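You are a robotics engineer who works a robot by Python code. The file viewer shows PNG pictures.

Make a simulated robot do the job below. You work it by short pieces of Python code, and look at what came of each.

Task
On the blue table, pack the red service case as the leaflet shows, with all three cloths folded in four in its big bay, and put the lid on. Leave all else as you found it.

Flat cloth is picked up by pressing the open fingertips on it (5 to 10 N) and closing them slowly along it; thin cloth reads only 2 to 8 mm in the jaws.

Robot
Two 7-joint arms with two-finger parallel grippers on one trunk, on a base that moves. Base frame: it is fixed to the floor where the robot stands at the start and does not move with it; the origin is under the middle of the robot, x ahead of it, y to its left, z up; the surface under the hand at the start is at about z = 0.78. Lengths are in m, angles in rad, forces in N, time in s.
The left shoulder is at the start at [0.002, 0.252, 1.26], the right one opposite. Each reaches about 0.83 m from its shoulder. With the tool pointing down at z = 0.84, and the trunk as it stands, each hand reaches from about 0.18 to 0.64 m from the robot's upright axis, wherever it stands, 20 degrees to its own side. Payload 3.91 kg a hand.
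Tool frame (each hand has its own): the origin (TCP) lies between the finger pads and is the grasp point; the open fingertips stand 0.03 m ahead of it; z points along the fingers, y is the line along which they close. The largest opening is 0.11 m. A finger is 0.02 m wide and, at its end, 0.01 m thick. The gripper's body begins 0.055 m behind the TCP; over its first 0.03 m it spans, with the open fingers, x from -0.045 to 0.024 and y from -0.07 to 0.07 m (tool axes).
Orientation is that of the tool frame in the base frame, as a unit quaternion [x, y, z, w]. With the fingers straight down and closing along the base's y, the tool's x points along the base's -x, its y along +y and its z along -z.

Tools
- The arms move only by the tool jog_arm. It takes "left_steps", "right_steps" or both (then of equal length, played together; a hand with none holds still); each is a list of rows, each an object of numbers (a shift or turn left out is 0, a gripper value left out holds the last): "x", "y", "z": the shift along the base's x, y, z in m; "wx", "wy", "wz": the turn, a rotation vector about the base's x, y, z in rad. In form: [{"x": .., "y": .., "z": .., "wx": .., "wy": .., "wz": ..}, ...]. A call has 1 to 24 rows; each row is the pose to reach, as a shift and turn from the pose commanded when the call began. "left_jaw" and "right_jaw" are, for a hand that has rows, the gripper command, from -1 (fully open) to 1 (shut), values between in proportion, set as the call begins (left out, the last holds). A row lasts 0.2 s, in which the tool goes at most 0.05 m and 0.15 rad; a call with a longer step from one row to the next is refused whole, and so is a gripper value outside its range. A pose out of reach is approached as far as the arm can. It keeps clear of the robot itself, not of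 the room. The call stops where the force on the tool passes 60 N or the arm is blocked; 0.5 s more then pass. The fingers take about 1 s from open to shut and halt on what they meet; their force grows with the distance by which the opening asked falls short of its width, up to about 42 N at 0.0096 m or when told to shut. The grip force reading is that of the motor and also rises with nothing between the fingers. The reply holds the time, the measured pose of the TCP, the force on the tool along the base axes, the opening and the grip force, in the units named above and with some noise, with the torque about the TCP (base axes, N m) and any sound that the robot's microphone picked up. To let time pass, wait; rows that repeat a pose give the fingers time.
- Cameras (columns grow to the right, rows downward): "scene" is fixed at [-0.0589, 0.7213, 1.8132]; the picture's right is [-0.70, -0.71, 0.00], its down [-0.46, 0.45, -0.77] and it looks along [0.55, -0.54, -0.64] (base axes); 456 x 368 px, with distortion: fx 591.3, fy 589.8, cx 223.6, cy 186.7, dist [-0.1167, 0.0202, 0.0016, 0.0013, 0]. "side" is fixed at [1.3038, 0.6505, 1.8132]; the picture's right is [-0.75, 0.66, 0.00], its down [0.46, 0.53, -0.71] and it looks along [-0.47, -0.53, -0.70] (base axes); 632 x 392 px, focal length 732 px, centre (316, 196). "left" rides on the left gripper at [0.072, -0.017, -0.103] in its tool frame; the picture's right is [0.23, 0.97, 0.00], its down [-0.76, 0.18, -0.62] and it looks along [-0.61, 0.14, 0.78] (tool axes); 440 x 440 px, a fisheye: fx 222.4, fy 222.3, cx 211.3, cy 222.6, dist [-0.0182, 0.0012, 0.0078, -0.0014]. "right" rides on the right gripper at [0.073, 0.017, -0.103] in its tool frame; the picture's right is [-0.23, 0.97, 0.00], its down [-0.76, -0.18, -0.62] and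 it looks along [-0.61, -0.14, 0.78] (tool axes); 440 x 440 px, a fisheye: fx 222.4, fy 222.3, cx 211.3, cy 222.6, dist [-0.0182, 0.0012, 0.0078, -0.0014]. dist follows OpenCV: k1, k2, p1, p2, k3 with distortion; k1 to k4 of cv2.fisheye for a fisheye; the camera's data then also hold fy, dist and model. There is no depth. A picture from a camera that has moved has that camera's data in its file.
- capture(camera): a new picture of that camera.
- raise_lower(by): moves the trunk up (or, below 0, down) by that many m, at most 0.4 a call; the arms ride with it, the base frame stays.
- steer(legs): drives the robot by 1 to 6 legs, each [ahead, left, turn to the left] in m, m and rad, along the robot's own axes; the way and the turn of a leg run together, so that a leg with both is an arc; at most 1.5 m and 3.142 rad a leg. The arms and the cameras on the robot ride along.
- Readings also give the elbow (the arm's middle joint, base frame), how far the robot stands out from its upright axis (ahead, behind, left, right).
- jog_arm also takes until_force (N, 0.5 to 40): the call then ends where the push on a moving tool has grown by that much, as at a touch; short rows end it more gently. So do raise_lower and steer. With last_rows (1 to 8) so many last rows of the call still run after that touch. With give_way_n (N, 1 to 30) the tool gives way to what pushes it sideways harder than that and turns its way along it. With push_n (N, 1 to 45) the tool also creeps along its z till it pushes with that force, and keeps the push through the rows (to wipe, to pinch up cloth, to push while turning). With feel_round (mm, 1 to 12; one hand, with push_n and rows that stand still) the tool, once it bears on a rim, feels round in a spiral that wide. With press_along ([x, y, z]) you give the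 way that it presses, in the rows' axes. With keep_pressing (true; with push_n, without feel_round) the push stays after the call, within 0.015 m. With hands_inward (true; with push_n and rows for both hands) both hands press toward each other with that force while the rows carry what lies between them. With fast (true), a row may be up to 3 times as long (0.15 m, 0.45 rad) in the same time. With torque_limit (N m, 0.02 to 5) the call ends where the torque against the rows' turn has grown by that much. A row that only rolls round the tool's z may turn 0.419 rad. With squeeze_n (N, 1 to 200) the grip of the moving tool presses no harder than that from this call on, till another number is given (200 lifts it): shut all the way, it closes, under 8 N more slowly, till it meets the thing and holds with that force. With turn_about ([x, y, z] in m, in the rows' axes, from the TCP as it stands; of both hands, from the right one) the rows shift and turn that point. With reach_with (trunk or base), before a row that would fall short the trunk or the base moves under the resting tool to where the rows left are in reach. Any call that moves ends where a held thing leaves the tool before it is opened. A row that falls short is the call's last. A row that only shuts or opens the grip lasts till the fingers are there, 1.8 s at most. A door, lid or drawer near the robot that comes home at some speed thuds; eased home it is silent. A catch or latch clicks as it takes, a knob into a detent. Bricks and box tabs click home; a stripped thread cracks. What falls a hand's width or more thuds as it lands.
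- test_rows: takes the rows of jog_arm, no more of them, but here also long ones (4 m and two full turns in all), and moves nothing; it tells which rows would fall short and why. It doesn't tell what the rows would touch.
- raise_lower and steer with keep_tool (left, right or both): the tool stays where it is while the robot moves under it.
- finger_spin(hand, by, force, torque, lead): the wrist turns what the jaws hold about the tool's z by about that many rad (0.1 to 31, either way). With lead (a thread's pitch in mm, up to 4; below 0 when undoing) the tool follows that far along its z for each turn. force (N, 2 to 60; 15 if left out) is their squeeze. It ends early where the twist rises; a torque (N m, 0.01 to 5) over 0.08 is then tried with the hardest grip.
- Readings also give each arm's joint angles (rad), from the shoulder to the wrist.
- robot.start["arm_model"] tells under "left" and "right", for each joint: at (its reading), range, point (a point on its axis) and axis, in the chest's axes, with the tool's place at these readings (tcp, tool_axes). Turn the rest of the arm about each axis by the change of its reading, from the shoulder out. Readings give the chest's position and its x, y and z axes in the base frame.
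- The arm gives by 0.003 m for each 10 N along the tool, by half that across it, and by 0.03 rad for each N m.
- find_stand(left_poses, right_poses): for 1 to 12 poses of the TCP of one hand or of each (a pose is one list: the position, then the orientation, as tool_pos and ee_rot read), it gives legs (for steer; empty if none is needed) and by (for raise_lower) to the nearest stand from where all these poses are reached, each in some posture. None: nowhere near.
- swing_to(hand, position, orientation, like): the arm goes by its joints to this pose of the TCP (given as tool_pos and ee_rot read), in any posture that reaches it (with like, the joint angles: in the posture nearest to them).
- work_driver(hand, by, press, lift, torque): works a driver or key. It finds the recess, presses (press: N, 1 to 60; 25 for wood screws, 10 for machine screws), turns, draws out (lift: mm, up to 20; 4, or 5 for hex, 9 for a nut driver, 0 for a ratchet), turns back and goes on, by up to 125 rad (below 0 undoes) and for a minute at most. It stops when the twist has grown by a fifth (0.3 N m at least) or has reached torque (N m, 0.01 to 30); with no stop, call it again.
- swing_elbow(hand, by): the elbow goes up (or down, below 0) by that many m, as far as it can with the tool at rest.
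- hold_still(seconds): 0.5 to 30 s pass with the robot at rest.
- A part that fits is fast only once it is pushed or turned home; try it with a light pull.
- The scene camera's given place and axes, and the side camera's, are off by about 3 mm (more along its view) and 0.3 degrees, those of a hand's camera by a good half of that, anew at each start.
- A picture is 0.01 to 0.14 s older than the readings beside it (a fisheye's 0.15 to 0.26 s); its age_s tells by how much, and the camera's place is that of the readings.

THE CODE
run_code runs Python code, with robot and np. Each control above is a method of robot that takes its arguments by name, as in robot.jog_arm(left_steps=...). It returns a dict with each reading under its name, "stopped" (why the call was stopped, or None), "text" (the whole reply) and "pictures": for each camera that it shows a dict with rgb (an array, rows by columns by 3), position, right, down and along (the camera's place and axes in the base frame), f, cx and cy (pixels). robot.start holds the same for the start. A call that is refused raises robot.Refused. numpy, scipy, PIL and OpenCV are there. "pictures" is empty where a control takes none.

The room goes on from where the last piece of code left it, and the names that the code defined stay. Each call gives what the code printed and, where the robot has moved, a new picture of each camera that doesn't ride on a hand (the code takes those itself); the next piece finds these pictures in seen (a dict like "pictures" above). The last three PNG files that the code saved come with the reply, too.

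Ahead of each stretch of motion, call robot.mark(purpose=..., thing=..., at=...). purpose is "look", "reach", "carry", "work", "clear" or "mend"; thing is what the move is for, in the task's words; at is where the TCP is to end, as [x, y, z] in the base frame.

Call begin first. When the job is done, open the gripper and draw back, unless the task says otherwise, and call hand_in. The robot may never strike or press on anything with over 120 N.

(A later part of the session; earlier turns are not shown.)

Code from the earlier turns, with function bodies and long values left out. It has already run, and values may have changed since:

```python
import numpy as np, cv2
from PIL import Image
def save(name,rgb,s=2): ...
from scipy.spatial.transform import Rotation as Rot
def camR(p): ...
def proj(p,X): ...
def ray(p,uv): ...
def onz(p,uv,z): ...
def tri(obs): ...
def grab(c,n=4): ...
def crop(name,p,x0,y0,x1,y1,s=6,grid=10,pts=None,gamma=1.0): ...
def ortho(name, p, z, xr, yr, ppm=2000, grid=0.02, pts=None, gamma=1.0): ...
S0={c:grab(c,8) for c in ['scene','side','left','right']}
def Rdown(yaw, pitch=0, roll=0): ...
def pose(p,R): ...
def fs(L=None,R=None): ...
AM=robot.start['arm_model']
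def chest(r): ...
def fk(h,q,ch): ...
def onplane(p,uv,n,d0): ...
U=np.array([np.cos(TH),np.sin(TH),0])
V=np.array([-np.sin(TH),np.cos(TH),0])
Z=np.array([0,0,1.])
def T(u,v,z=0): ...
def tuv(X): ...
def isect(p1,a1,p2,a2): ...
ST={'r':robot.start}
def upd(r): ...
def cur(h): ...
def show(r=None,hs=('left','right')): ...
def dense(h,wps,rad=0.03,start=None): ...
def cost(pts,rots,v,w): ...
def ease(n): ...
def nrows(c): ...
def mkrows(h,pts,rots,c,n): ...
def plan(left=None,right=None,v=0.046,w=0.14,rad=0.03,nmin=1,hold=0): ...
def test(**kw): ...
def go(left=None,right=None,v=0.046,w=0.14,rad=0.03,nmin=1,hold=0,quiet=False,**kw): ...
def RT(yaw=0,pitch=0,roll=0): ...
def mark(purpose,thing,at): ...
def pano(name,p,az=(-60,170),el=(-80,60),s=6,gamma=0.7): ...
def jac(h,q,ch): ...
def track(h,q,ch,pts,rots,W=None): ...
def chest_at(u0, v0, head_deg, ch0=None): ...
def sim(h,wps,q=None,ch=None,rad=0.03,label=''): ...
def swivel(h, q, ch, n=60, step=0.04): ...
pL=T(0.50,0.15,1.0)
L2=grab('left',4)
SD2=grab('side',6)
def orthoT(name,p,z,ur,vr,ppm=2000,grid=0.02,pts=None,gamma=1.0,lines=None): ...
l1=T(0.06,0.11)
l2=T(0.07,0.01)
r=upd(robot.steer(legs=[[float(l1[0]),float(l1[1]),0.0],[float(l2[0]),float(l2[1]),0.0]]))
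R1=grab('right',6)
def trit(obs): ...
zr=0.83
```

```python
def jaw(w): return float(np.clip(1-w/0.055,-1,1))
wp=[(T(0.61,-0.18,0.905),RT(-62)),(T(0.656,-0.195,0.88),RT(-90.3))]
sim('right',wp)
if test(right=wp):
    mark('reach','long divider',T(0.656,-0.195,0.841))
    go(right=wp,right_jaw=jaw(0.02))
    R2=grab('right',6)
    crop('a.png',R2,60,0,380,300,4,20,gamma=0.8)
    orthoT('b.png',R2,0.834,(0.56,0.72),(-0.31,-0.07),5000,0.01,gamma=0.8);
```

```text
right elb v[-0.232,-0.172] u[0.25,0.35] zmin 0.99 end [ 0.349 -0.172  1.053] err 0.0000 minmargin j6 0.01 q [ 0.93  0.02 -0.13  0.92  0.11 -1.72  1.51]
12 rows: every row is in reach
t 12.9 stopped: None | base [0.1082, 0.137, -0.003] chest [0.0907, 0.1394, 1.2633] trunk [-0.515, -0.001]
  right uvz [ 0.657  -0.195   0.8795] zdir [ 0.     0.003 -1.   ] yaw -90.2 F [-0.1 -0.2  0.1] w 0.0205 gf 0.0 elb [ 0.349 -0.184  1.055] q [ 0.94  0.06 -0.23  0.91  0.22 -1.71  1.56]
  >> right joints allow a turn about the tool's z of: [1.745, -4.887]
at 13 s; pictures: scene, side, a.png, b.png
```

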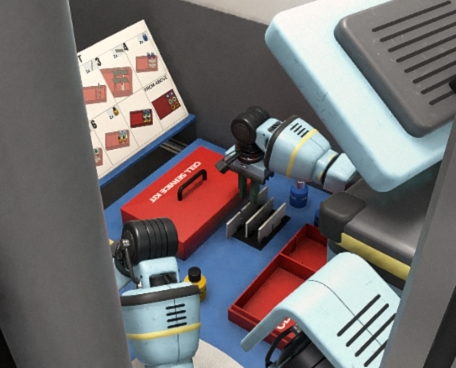

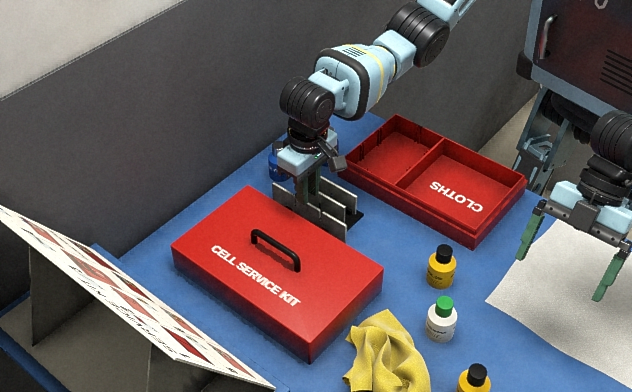

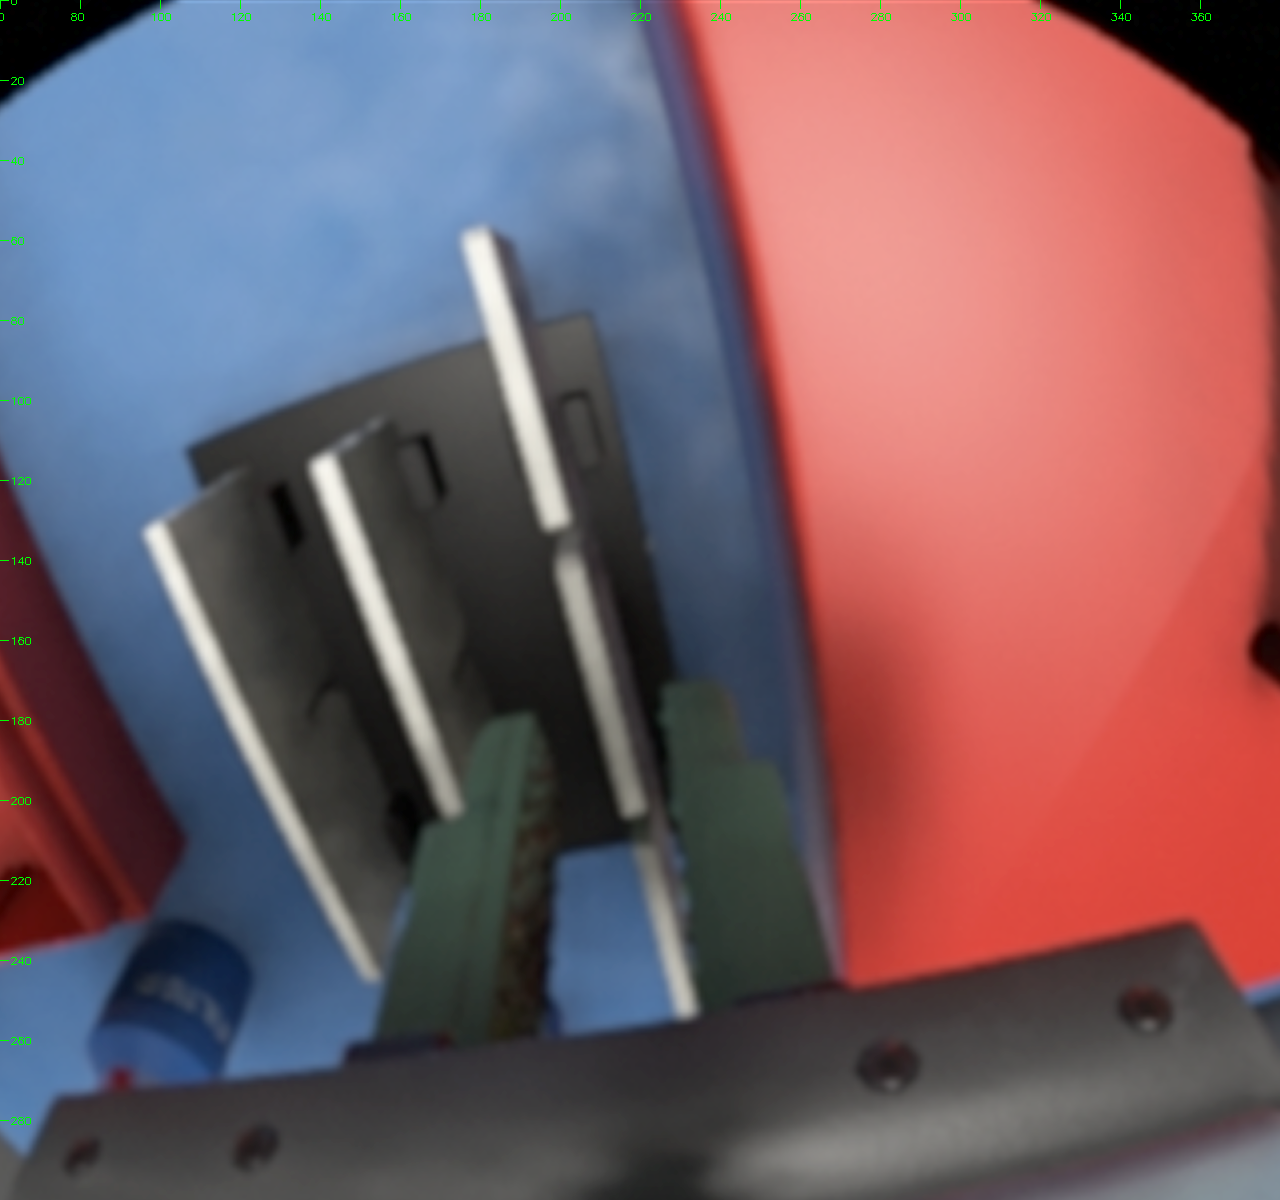

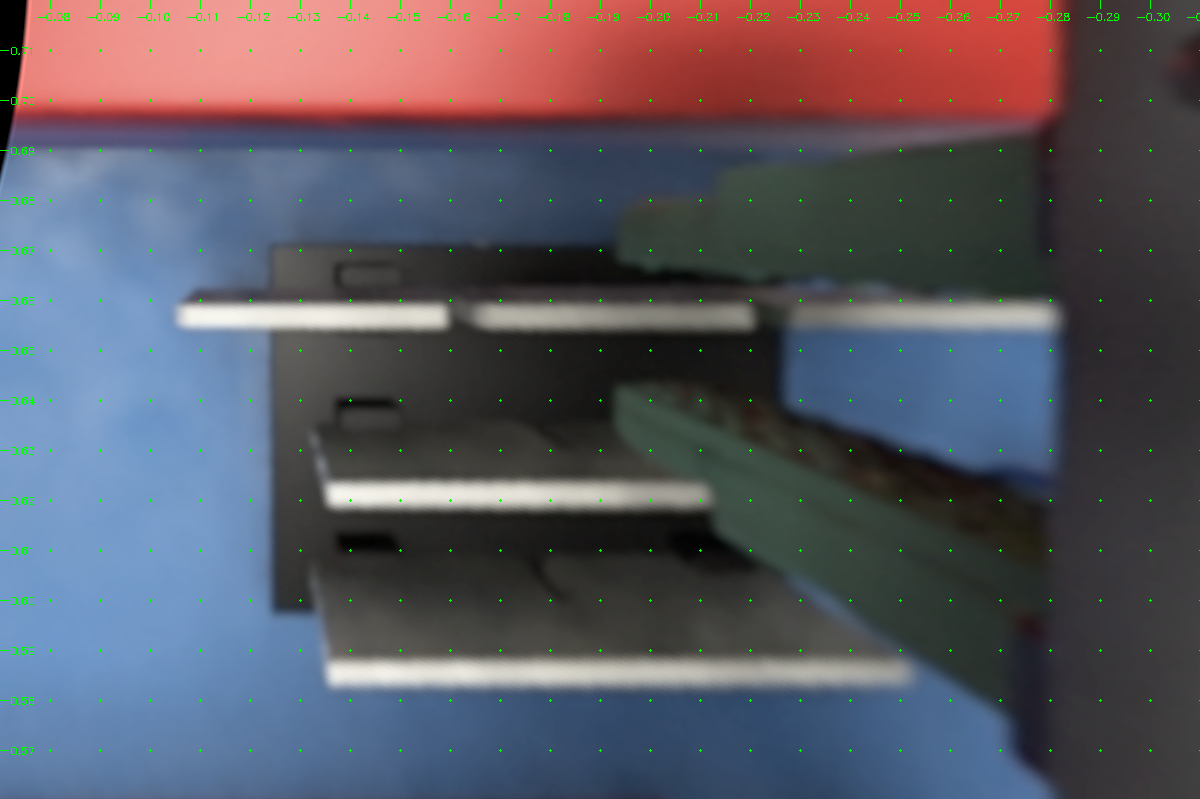

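```python
def grip(h,j,n=2,quiet=False,**kw):
    r=upd(robot.jog_arm(**{h+'_steps':[{} for i in range(n)],h+'_jaw':j},**kw))
    if not quiet: show(r,[h])
    return r
g=T(0.6570,-0.1937,0.839)
go(right=[(g,RT(-90.1))],v=0.02)
grip('right',1.0,1)
R3=grab('right',4)
crop('a.png',R3,60,0,380,300,4,20,gamma=0.8);
orthoT('b.png',R3,0.834,(0.60,0.70),(-0.27,-0.08),6000,0.01,gamma=0.8);
```

```text
t 13.9 stopped: None | base [0.1082, 0.137, -0.003] chest [0.0906, 0.1394, 1.2633] trunk [-0.515, -0.001]
  right uvz [ 0.6563 -0.1933  0.8384] zdir [ 0.002 -0.006 -1.   ] yaw -90.3 F [-0.  -0.1 -0.2] w 0.0205 gf 0.1 elb [ 0.348 -0.178  1.053] q [ 0.93  0.05 -0.24  0.79  0.2  -1.58  1.55]
  >> right joints allow a turn about the tool's z of: [1.571, -4.887]
t 14.4 stopped: None | base [0.1082, 0.137, -0.003] chest [0.0906, 0.1394, 1.2633] trunk [-0.515, -0.001]
  right uvz [ 0.6564 -0.1933  0.8384] zdir [ 0.002 -0.006 -1.   ] yaw -90.3 F [ 0.1 -0.1  0. ] w 0.0028 gf 42.5 elb [ 0.348 -0.178  1.053] q [ 0.93  0.05 -0.24  0.79  0.2  -1.58  1.55]
  >> right joints allow a turn about the tool's z of: [1.571, -4.887]
at 14 s; pictures: scene, side, a.png, b.png
```

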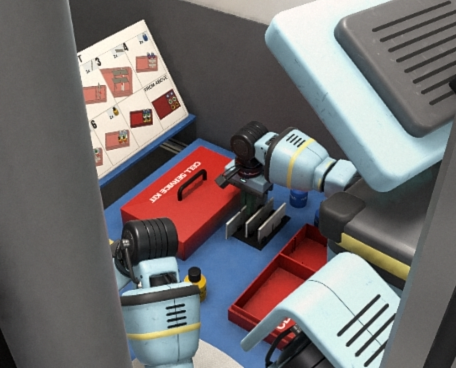

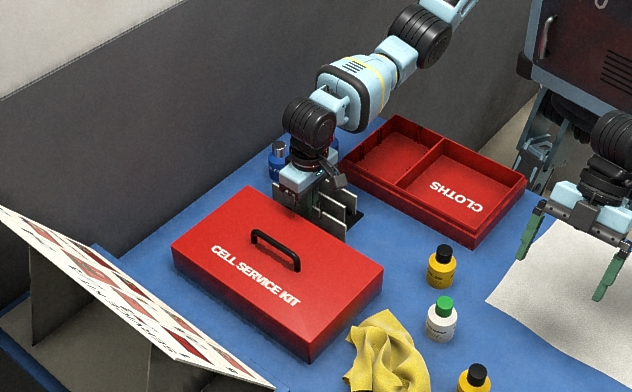

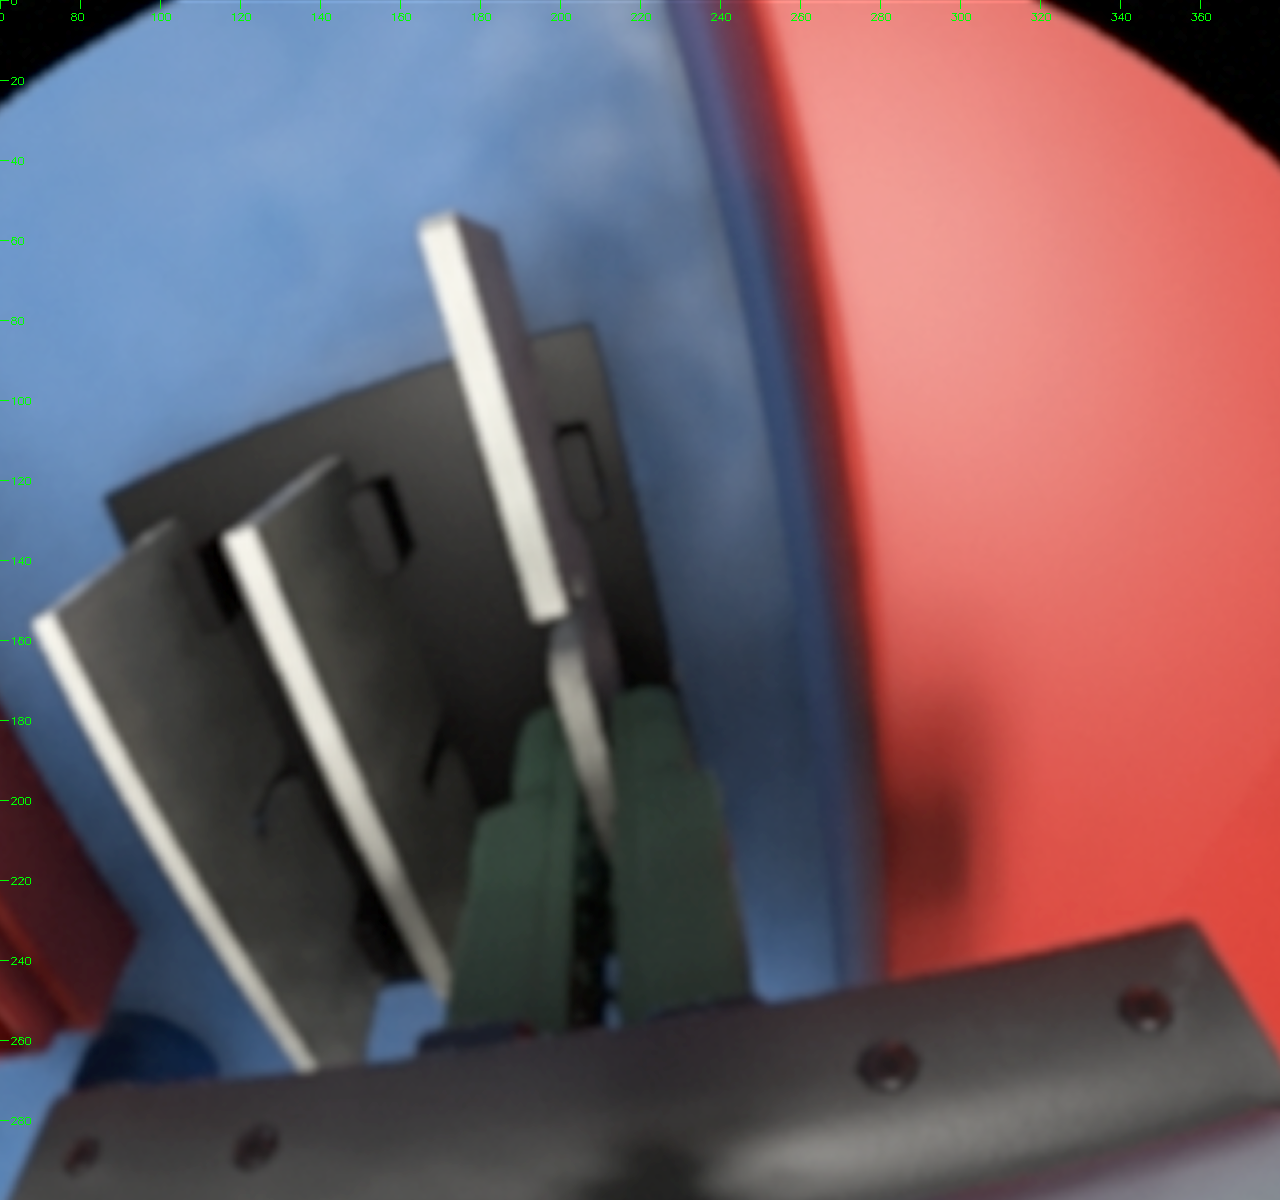

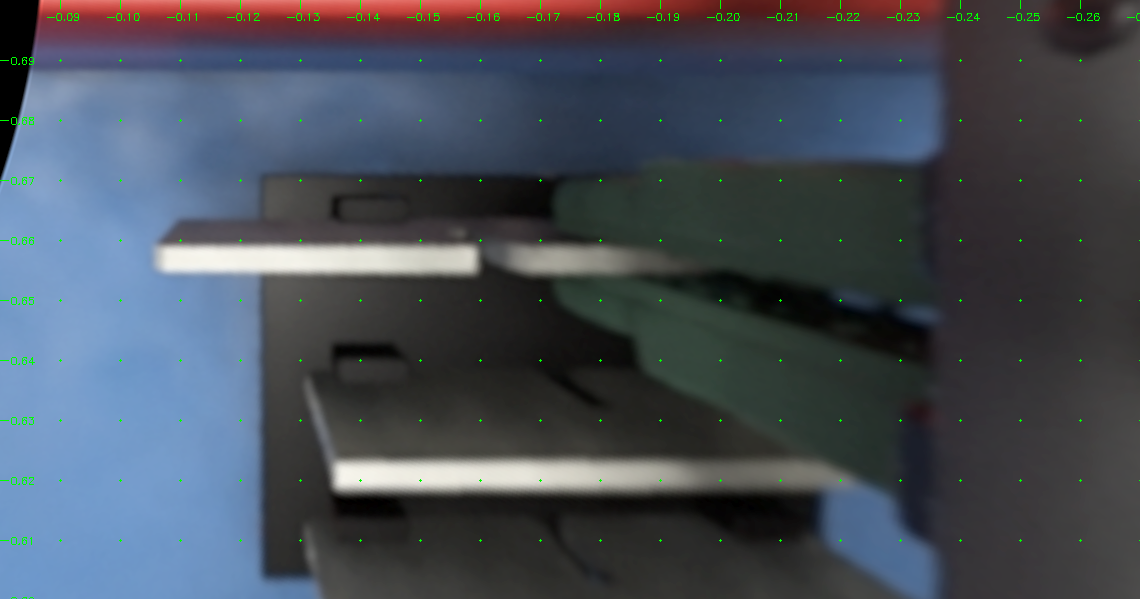

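```python
p0,Rr=cur('right')
wp=[(p0+[0,0,0.072],Rr),(T(0.43,-0.1675,0.907),RT(-0.4)),(T(0.4175,-0.1668,0.886),RT(-0.4))]
sim('right',wp)
if test(right=wp,rad=0.02):
    mark('carry','long divider',T(0.4175,-0.1668,0.836))
    go(right=wp,rad=0.02,v=0.035)
    R4=grab('right',6)
    crop('a.png',R4,20,0,400,300,3.5,20,gamma=0.8)
    orthoT('b.png',R4,0.828,(0.31,0.49),(-0.25,-0.08),6500,0.01,gamma=0.8);
```

```text
right elb v[-0.313,-0.179] u[0.16,0.35] zmin 0.99 end [ 0.159 -0.313  0.99 ] err 0.0000 minmargin j6 0.00 q [ 0.37  0.58 -0.52  2.08  0.68 -1.93  0.58]
15 rows: every row is in reach
t 17.8 stopped: stopped in row 15 (right hand): the arm was blocked (forearm on something outside); the commanded pose is now the measured one | base [0.1082, 0.1369, -0.003] chest [0.091, 0.1393, 1.263] trunk [-0.515, 0.0]
  right uvz [ 0.4364 -0.1675  0.9033] zdir [ 0.007 -0.007 -1.   ] yaw -3.8 F [-0.  -0.2 -0.4] w 0.0028 gf 42.1 elb [ 0.198 -0.357  1.041] q [ 0.61  0.74 -0.78  2.05  0.87 -1.8   0.82]
  >> right joints allow a turn about the tool's z of: [2.269, -4.014]
  >> the right forearm leant on something, up to 20 N
  >> stops so far: 1
  >> stopped in row 15 (right hand): the arm was blocked (forearm on something outside); the commanded pose is now the measured one
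at 18 s; pictures: scene, side, a.png, b.png
```

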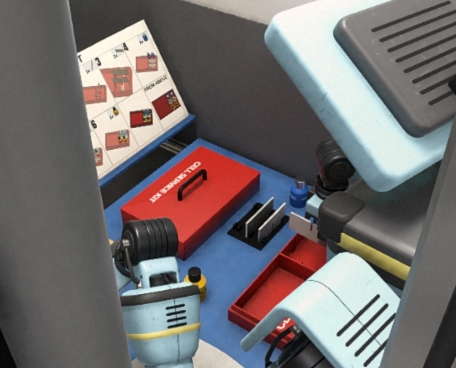

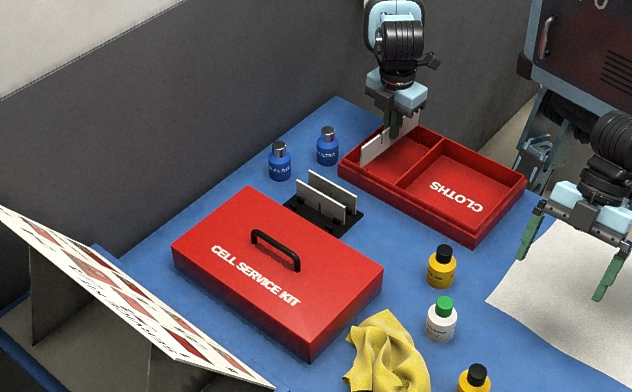

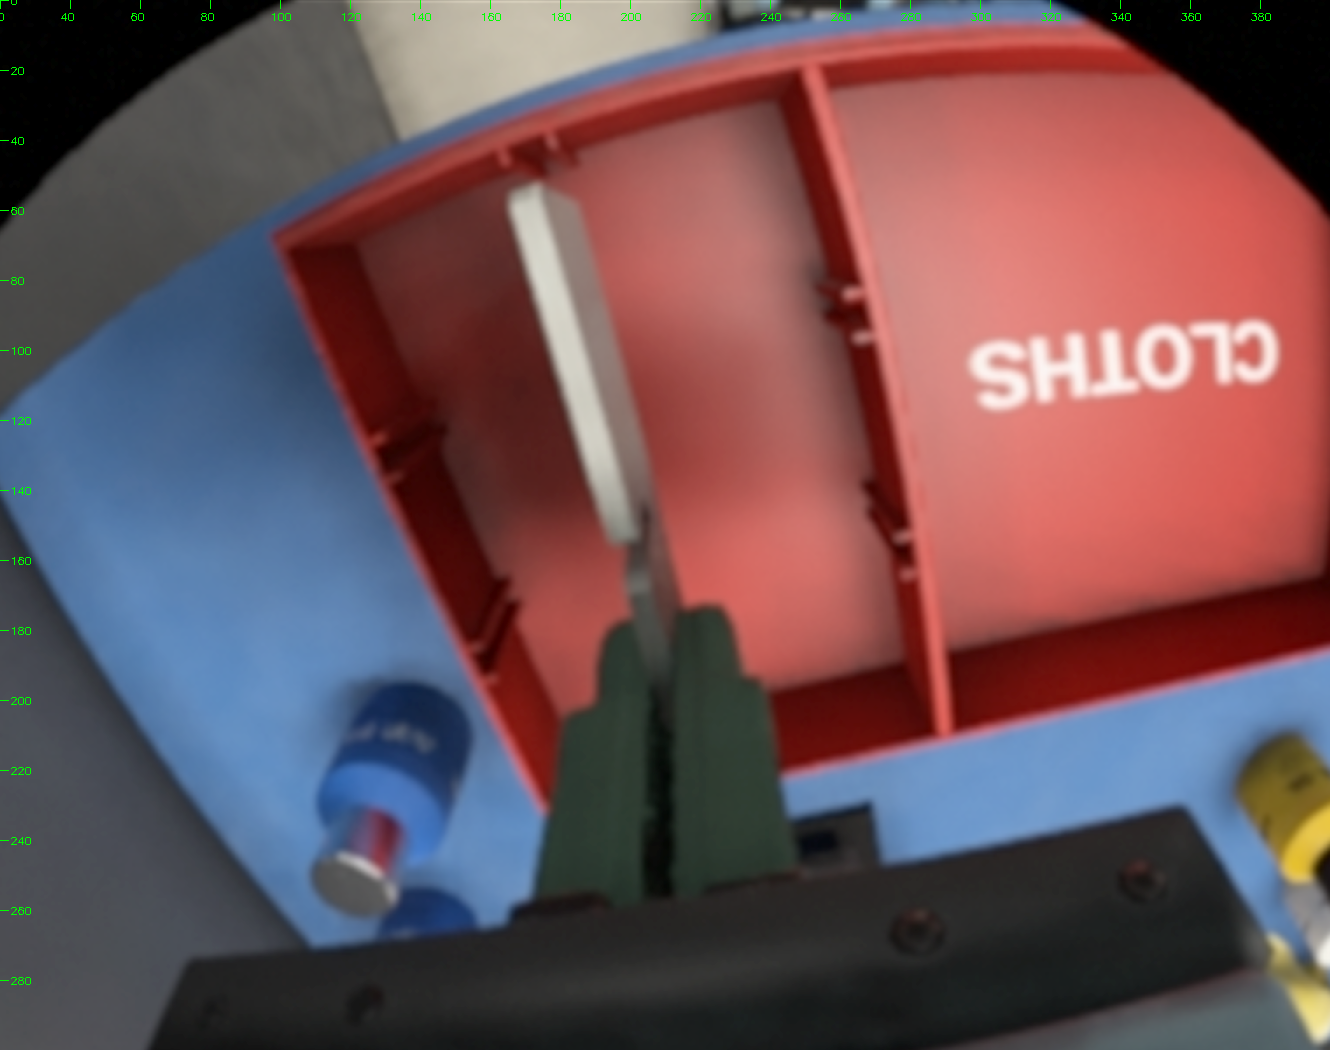

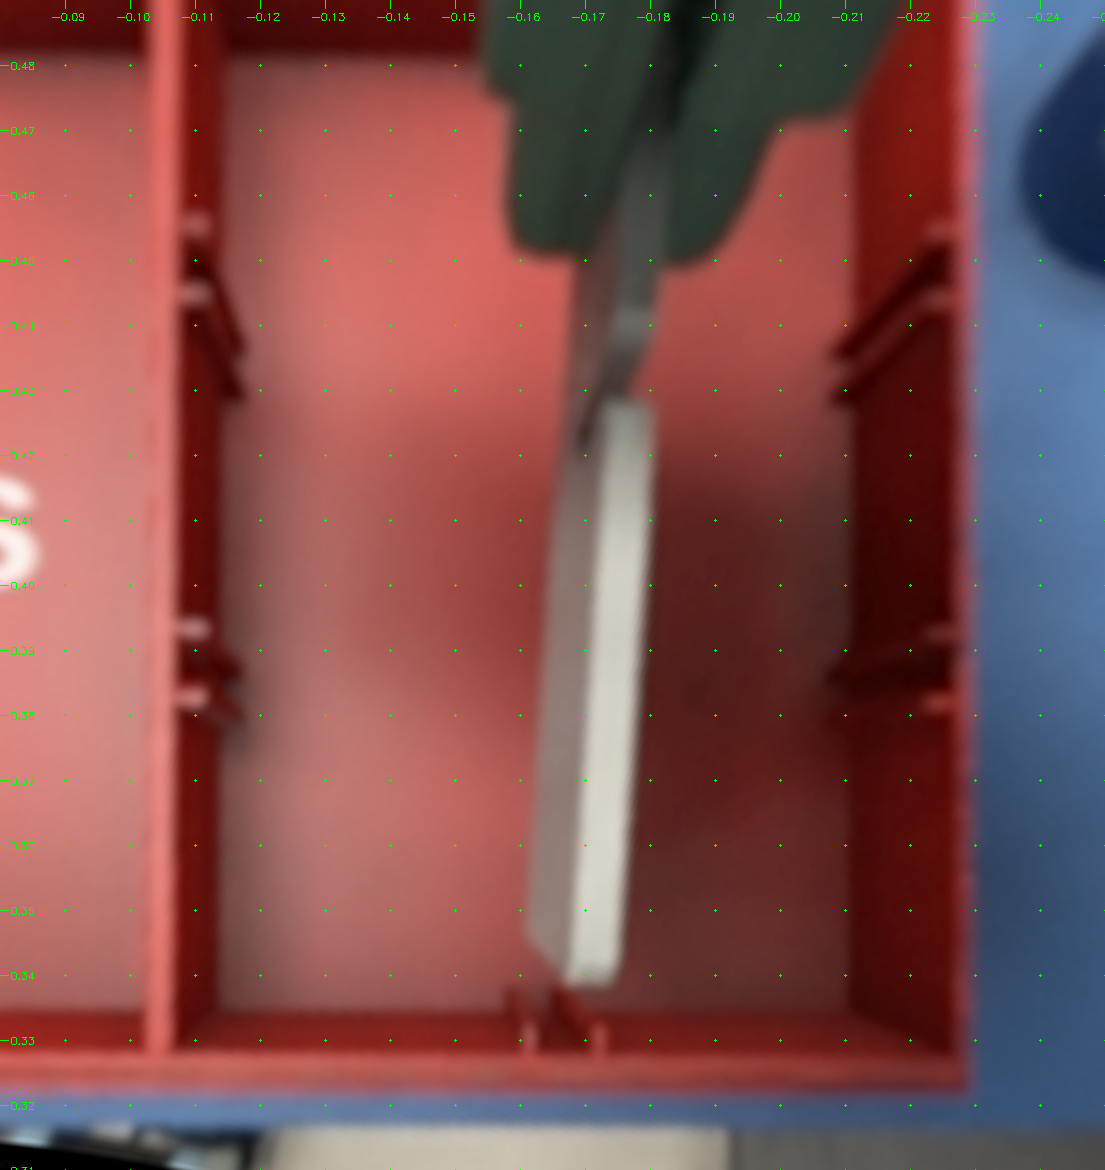

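```python
def ikq(h,p,R,ch,q0=None):
    q=np.array(ST['r'][h+'_joint angles'] if q0 is None else q0,float)
    tcp,Rt,P,_=fk(h,q,ch); pts,rots=dense(h,[(p,R)],start=(tcp,Rot.from_matrix(Rt)))
    o=track(h,q,ch,pts,rots); return o[-1][0],o[-1][2]
def minelb(h,p,R,ch,q6=1.75):
    q,err=ikq(h,p,R,ch)
    if err>0.002: return None
    sw=[s for s in swivel(h,q,ch,n=50) if abs(s[0][5])<=q6 and s[1][2]<1.2]
    if not sw: return None
    sg=1 if h=='left' else -1
    return min(sw,key=lambda s:sg*s[1][1])
for (u0,v0) in [(0.13,0.12),(0.09,0.12),(0.05,0.12),(0.02,0.12),(0.0,0.10)]:
    ch=chest_at(u0,v0,0); out=[]
    for (p,R) in [(T(0.4175,-0.167,0.905),RT(0)),(T(0.4175,-0.167,0.885),RT(0)),(T(0.4175,-0.167,0.836),RT(0)),(T(0.387,-0.145,0.895),RT(-90)),(T(0.448,-0.145,0.895),RT(-90)),(T(0.478,-0.197,0.93),RT(0)),(T(0.62,-0.17,0.84),RT(-90))]:
        s=minelb('right',p,R,ch); out.append('None' if s is None else '%.3f'%s[1][1])
    print(u0,v0,out)
```

```text
0.13 0.12 ['-0.374', '-0.363', '-0.322', '-0.374', '-0.353', '-0.375', '-0.050']
0.09 0.12 ['-0.363', '-0.351', '-0.311', '-0.359', '-0.336', '-0.358', '-0.077']
0.05 0.12 ['-0.344', '-0.332', '-0.290', '-0.347', '-0.315', '-0.337', 'None']
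0.02 0.12 ['-0.331', '-0.316', '-0.274', '-0.333', '-0.297', '-0.315', 'None']
0.0 0.1 ['-0.331', '-0.319', '-0.270', '-0.334', '-0.293', '-0.315', 'None']
at 18 s; pictures: none, as the robot has not moved
```

```python
import copy
AM0=copy.deepcopy(AM)
def track(h,q,ch,pts,rots,q6=1.72):
    q=np.array(q,float); lim=np.array(AM0[h]['range']); out=[]
    for p,R in zip(pts,rots):
        for it in range(3):
            tcp,Rt,P,J=jac(h,q,ch); e=np.r_[p-tcp,(R*Rot.from_matrix(Rt).inv()).as_rotvec()]
            act=np.ones(7,bool)
            for k in range(4):
                Ja=J*act; dq=Ja.T@np.linalg.solve(Ja@Ja.T+1e-5*np.eye(6),e)
                bad=((q+dq>lim[:,1])|(q+dq<lim[:,0]))&act
                if not bad.any(): break
                act&=~bad
            q=np.clip(q+dq,lim[:,0],lim[:,1])
            if abs(q[5])>q6:
                nv=np.linalg.svd(J)[2][-1]
                if abs(nv[5])>0.02:
                    s=(np.sign(q[5])*q6-q[5])/nv[5]; q=q+nv*np.clip(s,-0.04,0.04)
        tcp,Rt,P,J=jac(h,q,ch); out.append((q.copy(),P[3],np.linalg.norm(tcp-p)))
    return out
for (u0,v0,hd) in [(0.135,0.16,-11),(0.135,0.17,-14)]:
    ch=chest_at(u0,v0,hd); out=[]
    for (p,R) in [(T(0.4175,-0.167,0.905),RT(0)),(T(0.4175,-0.167,0.885),RT(0)),(T(0.387,-0.14,0.89),RT(-90)),(T(0.448,-0.14,0.89),RT(-90)),(T(0.478,-0.197,0.93),RT(0,25)),(T(0.62,-0.167,0.84),RT(-90)),(T(0.59,-0.325,0.87),RT(0,25))]:
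        s=minelb('right',p,R,ch,1.72); out.append('None' if s is None else '%.3f'%s[1][1])
    print(u0,v0,hd,out)
    _,_,P,_=fk('left',ST['r']['left_joint angles'],ch); print(' left sh',tuv(P[1]),'elb',tuv(P[3]),'wr',tuv(P[5]))
    _,_,P,_=fk('right',ST['r']['right_joint angles'],ch); print(' right sh',tuv(P[1]))
```

```text
0.135 0.16 -11 ['-0.327', '-0.318', '-0.322', '-0.300', '-0.196', '-0.066', '-0.131']
 left sh [0.2242 0.3983 1.2607] elb [0.3951 0.4192 0.9743] wr [0.5567 0.2342 1.1611]
 right sh [ 0.0524 -0.0756  1.2607]
0.135 0.17 -14 ['-0.312', '-0.301', '-0.307', '-0.284', '-0.172', '-0.078', '-0.127']
 left sh [0.2366 0.4033 1.2607] elb [0.4083 0.4152 0.9743] wr [0.56   0.2221 1.1611]
 right sh [ 0.0402 -0.0609  1.2607]
at 18 s; pictures: none, as the robot has not moved
```

```python
def leg_to(u,v,hd_deg):
    bx,by,bh=ST['r']['robot x, y, heading']; d=T(u,v)[:2]-np.array([bx,by]); dh=np.radians(hd_deg)-bh
    c,s=np.cos(bh),np.sin(bh)
    return [float(c*d[0]+s*d[1]),float(-s*d[0]+c*d[1]),float(dh)]
lg=leg_to(0.135,0.168,-14); print(lg)
mark('mend','long divider',cur('right')[0])
r=upd(robot.steer(legs=[lg],keep_tool='right')); show(r); print(r['stands out'],tuv(np.r_[r['robot x, y, heading'][:2],0]))
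R5=grab('right',6)
orthoT('b.png',R5,0.828,(0.31,0.53),(-0.25,-0.08),6000,0.01,gamma=0.8);
```

```text
[-0.0016206951230986729, 0.050332223030265986, -0.24134609527920614]
t 22.1 stopped: stopped in leg 1: the robot was blocked (the scanner: something stands in the base's way); the commanded pose is now the measured one | base [0.1131, 0.1794, -0.207] chest [0.0941, 0.1842, 1.2628] trunk [-0.515, 0.0]
  left uvz [0.6591 0.205  0.9989] zdir [ 0.52  -0.108 -0.848] yaw -11.8 F [0. 0. 0.] w 0.11 gf 0.0 elb [0.4   0.413 0.974] q [ 0.52  0.26 -0.33  2.05  0.12 -1.84  0.53]
  right uvz [ 0.435  -0.1694  0.9041] zdir [ 0.007 -0.005 -1.   ] yaw -3.9 F [-0.  -0.1 -0.5] w 0.0028 gf 42.1 elb [ 0.161 -0.302  1.041] q [ 0.74  0.61 -0.85  1.88  0.87 -1.8   0.6 ]
  >> stops so far: 2
  >> stopped in leg 1: the robot was blocked (the scanner: something stands in the base's way); the commanded pose is now the measured one
[0.51, 0.28, 0.4, 0.5] [0.1401 0.1593 0.    ]
at 22 s; pictures: scene, side, b.png
```

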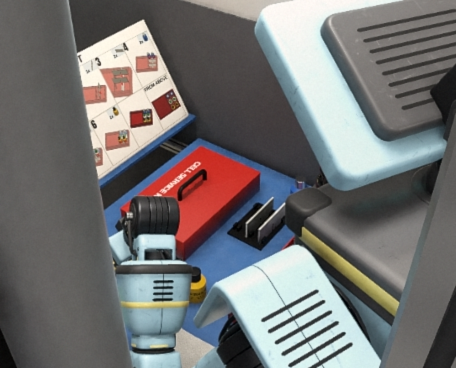

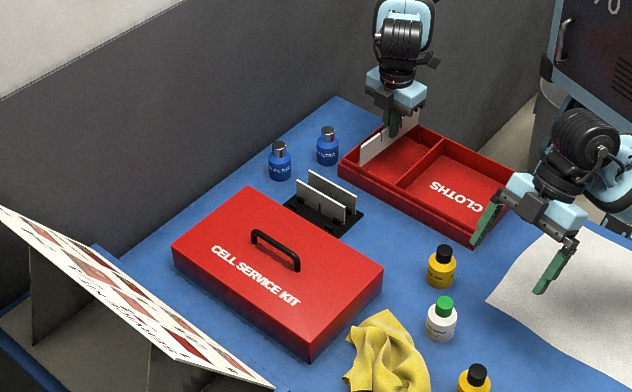

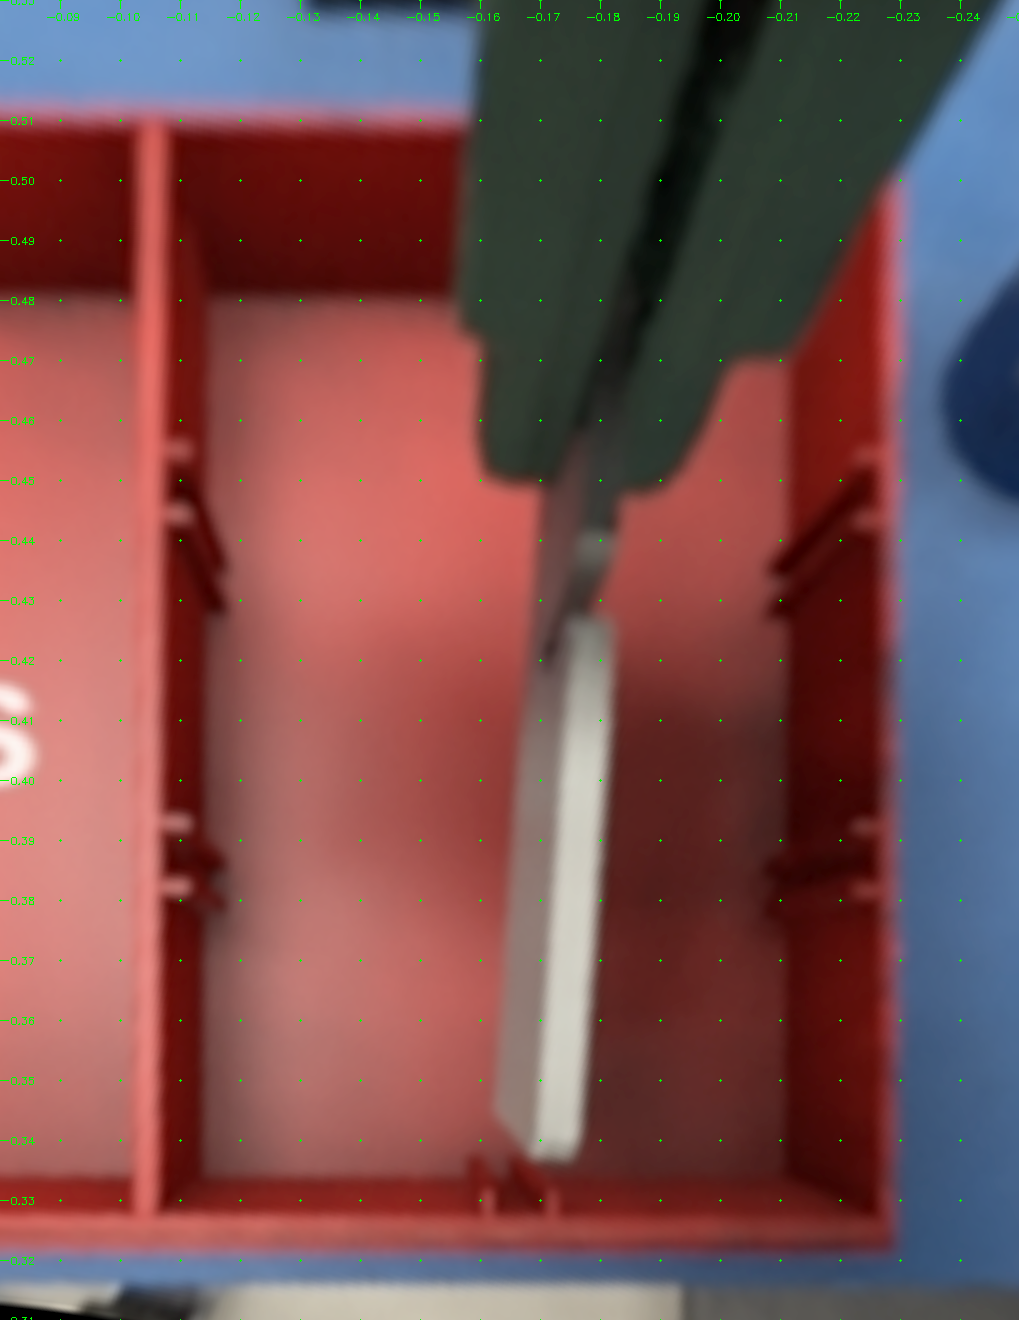

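```python
wp=[(T(0.4173,-0.1676,0.884),RT(-0.5))]
sim('right',wp)
mark('carry','long divider',T(0.4173,-0.1676,0.836))
go(right=wp,v=0.012)
R6=grab('right',6)
def toolpts(h,P):
    p,R=cur(h); return p+R.apply(np.array(P,float))
def boxlines(h,x0,x1,y0,y1,z):
    c=tuv(toolpts(h,[[x0,y0,z],[x1,y0,z],[x1,y1,z],[x0,y1,z]])); return [(c[i],c[(i+1)%4]) for i in range(4)]
print(tuv(toolpts('right',[[0.0876,0.0005,0.05],[-0.0894,0.0005,0.05]])))
orthoT('b.png',R6,0.828,(0.31,0.52),(-0.24,-0.09),6500,0.01,gamma=0.8,lines=boxlines('right',-0.0894,0.0876,-0.002,0.003,0.05));
crop('a.png',R6,120,10,240,110,10,10,gamma=0.8);
```

```text
right elb v[-0.323,-0.313] u[0.15,0.17] zmin 1.05 end [ 0.151 -0.323  1.06 ] err 0.0001 minmargin j6 0.25 q [ 0.8   0.7  -1.01  1.9   0.93 -1.68  0.62]
t 23.9 stopped: None | base [0.1131, 0.1794, -0.207] chest [0.0941, 0.1842, 1.2628] trunk [-0.515, 0.0]
  right uvz [ 0.4178 -0.1675  0.8869] zdir [ 0.002 -0.    -1.   ] yaw -0.4 F [ 0.2 -0.2 -0.4] w 0.0028 gf 41.8 elb [ 0.144 -0.307  1.038] q [ 0.7   0.65 -0.87  1.91  0.86 -1.76  0.55]
  >> right joints allow a turn about the tool's z of: [2.793, -3.84]
  >> stops so far: 2
[[ 0.3303 -0.1664  0.8367]
 [ 0.5073 -0.1676  0.8371]]
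at 24 s; pictures: scene, side, b.png, a.png
```

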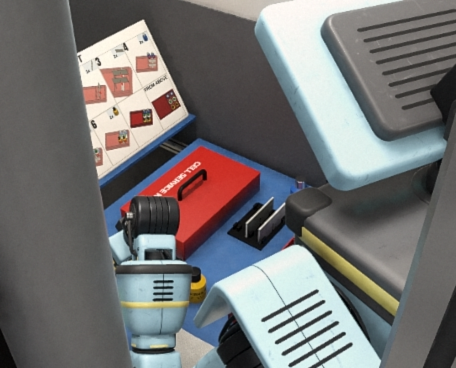

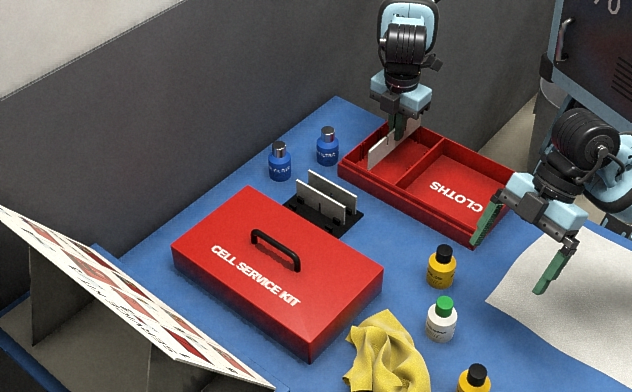

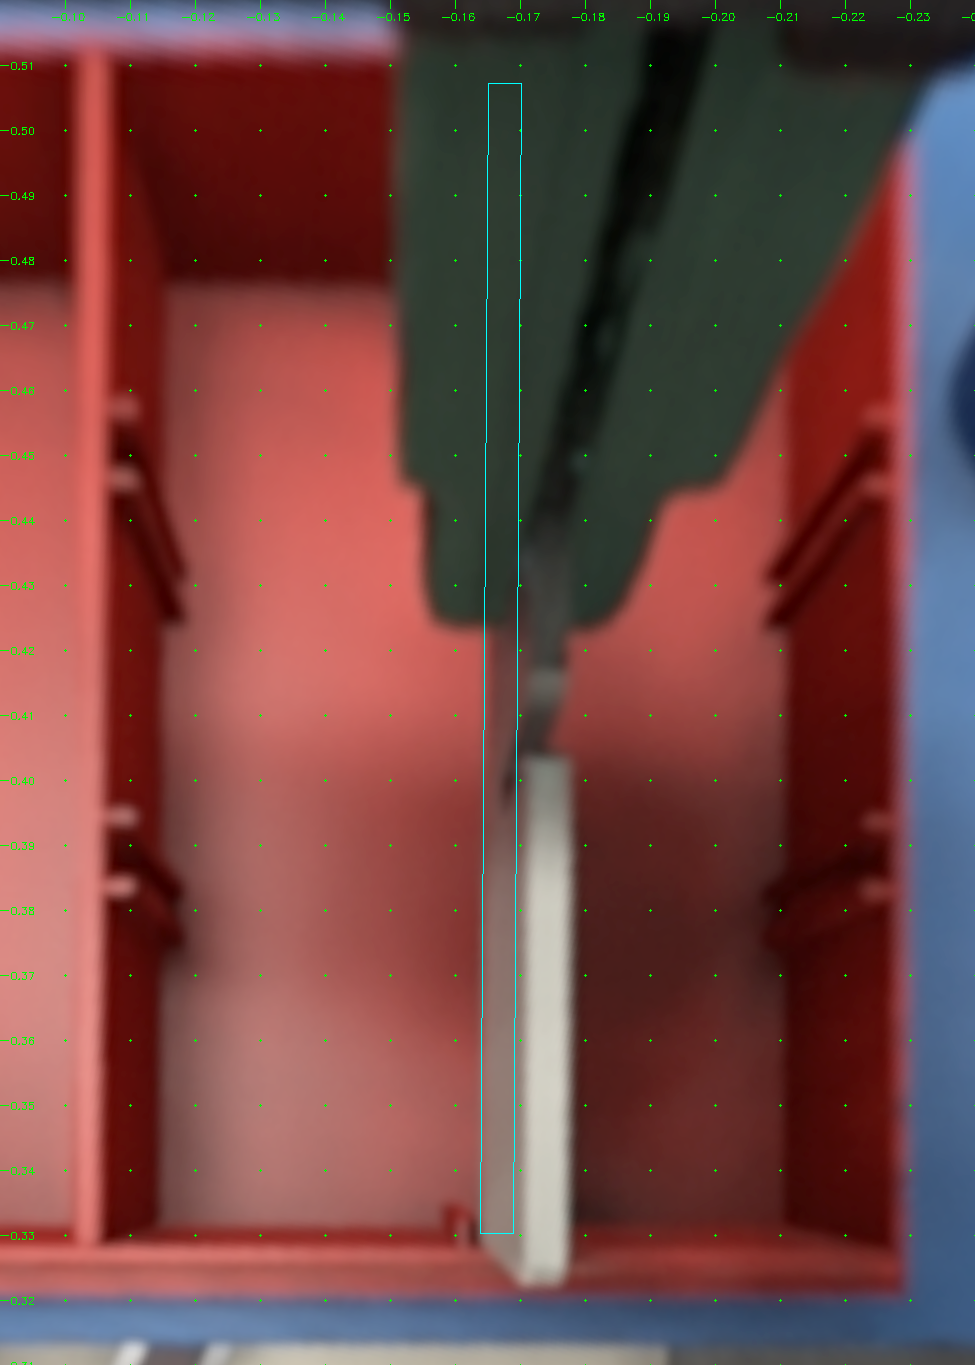

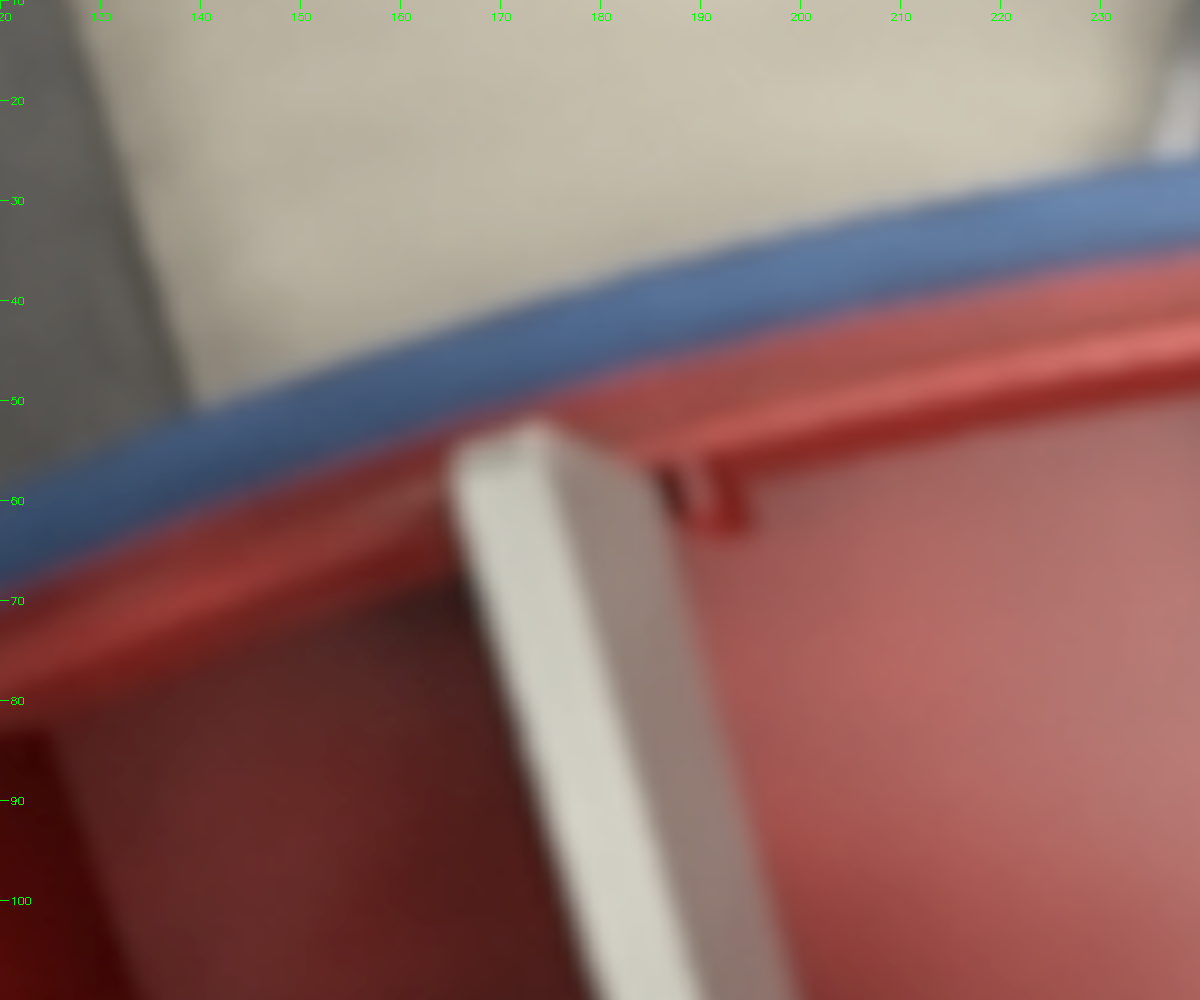

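```python
p0,Rr=cur('right')
def down(h,dz,force,step=0.005,du=0,dv=0,quiet=False,**kw):
    n=int(np.ceil(abs(dz)/step)); assert n<=24
    rows=[]
    for i in range(n):
        d=T(du,dv,0)*min(1,(i+1)/2)+np.array([0,0,-dz*(i+1)/n]); rows.append(dict(x=float(d[0]),y=float(d[1]),z=float(d[2])))
    r=upd(robot.jog_arm(**{h+'_steps':rows},until_force=force,**kw))
    if not quiet: show(r,[h]); print('  torque',tuv(r[h+'_torque']))
    return r
down('right',0.056,6,du=0.0003)
R7=grab('right',4)
orthoT('b.png',R7,0.829,(0.31,0.50),(-0.24,-0.09),6000,0.01,gamma=0.8);
```

```text
t 26.8 stopped: stopped in row 12 (right hand): the force on the tool changed by as much as was asked; the commanded pose now lies on the row's line, as far along as the tool got | base [0.1132, 0.1794, -0.207] chest [0.094, 0.1841, 1.2627] trunk [-0.515, 0.0]
  right uvz [ 0.4177 -0.168   0.8397] zdir [ 0.002 -0.    -1.   ] yaw -0.4 F [-0.4 -1.  -0.5] w 0.0028 gf 42.0 elb [ 0.138 -0.298  1.026] q [ 0.65  0.63 -0.91  1.81  0.79 -1.65  0.51]
  >> right joints allow a turn about the tool's z of: [3.316, -3.84]
  >> stops so far: 2
  >> stopped in row 12 (right hand): the force on the tool changed by as much as was asked; the commanded pose now lies on the row's line, as far along as the tool got
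  torque [ 0.0182 -0.013   0.07  ]
at 27 s; pictures: scene, side, b.png
```

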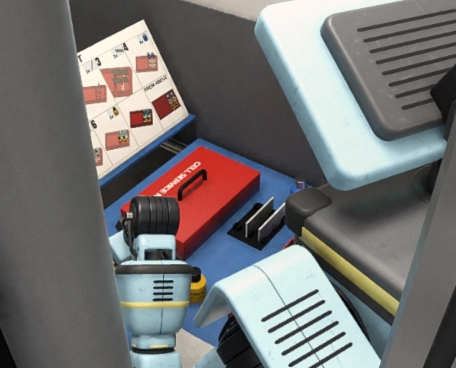

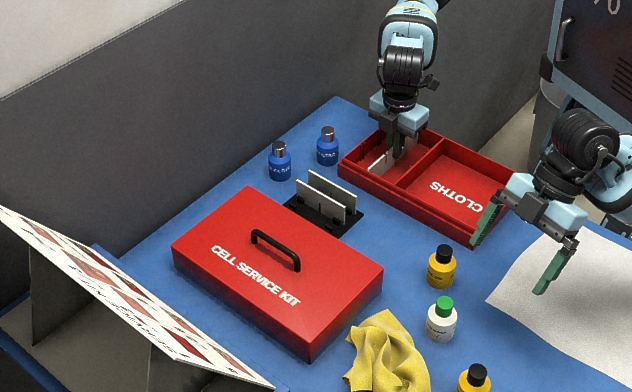

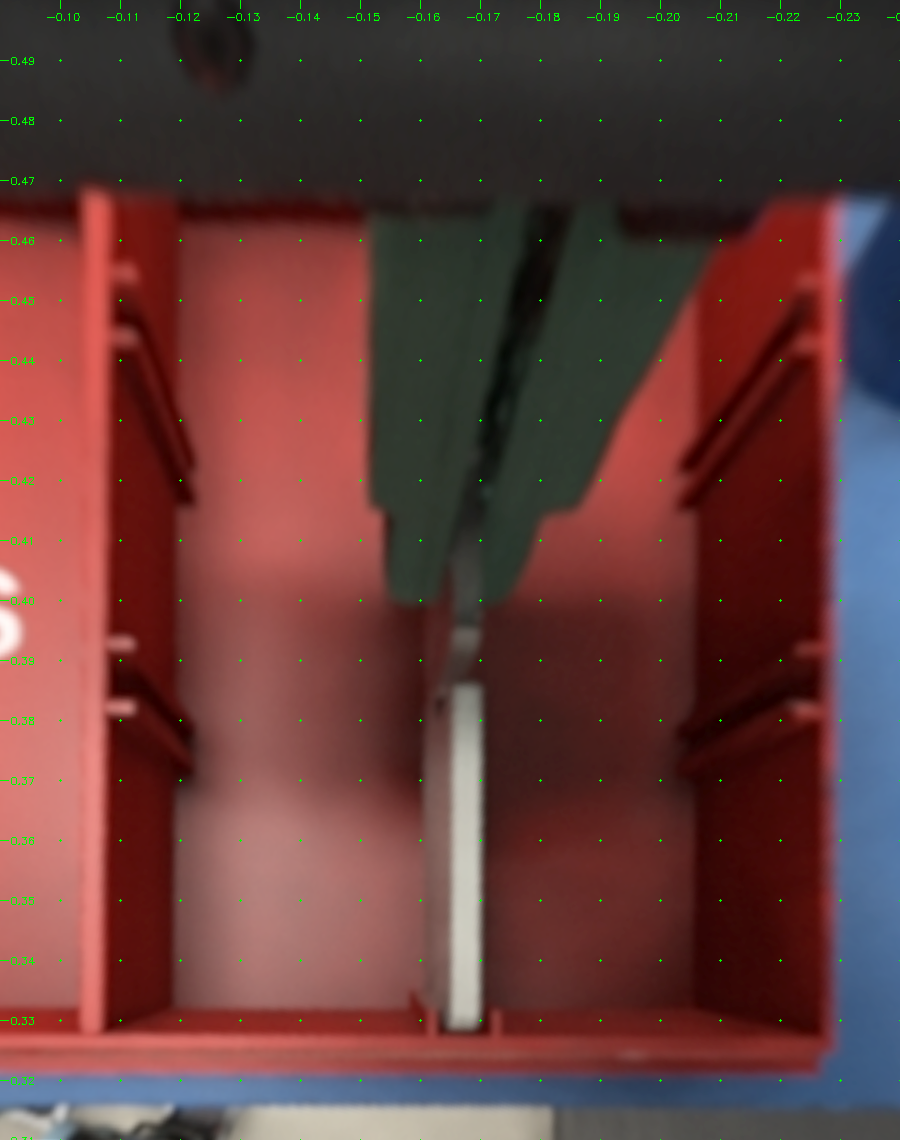

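```python
mark('work','long divider',T(0.4177,-0.168,0.837))
down('right',0.010,15,step=0.002)
R7=grab('right',4)
orthoT('b.png',R7,0.829,(0.31,0.50),(-0.24,-0.09),6000,0.01,gamma=0.8);
SD=grab('side',6); crop('a.png',SD,330,100,450,200,8,10,gamma=0.8);
```

```text
t 28.4 stopped: stopped in row 5 (right hand): the force on the tool changed by as much as was asked; the commanded pose now lies on the row's line, as far along as the tool got | base [0.1131, 0.1794, -0.207] chest [0.0936, 0.1842, 1.2627] trunk [-0.515, -0.001]
  right uvz [ 0.418  -0.1679  0.8394] zdir [ 0.004 -0.    -1.   ] yaw -0.3 F [-4.3 -0.4  1.1] w 0.0028 gf 42.0 elb [ 0.138 -0.298  1.025] q [ 0.65  0.63 -0.91  1.81  0.79 -1.65  0.51]
  >> right joints allow a turn about the tool's z of: [3.316, -3.84]
  >> stops so far: 2
  >> stopped in row 5 (right hand): the force on the tool changed by as much as was asked; the commanded pose now lies on the row's line, as far along as the tool got
  torque [ 0.0024 -0.1118  0.05  ]
at 28 s; pictures: scene, side, b.png, a.png
```

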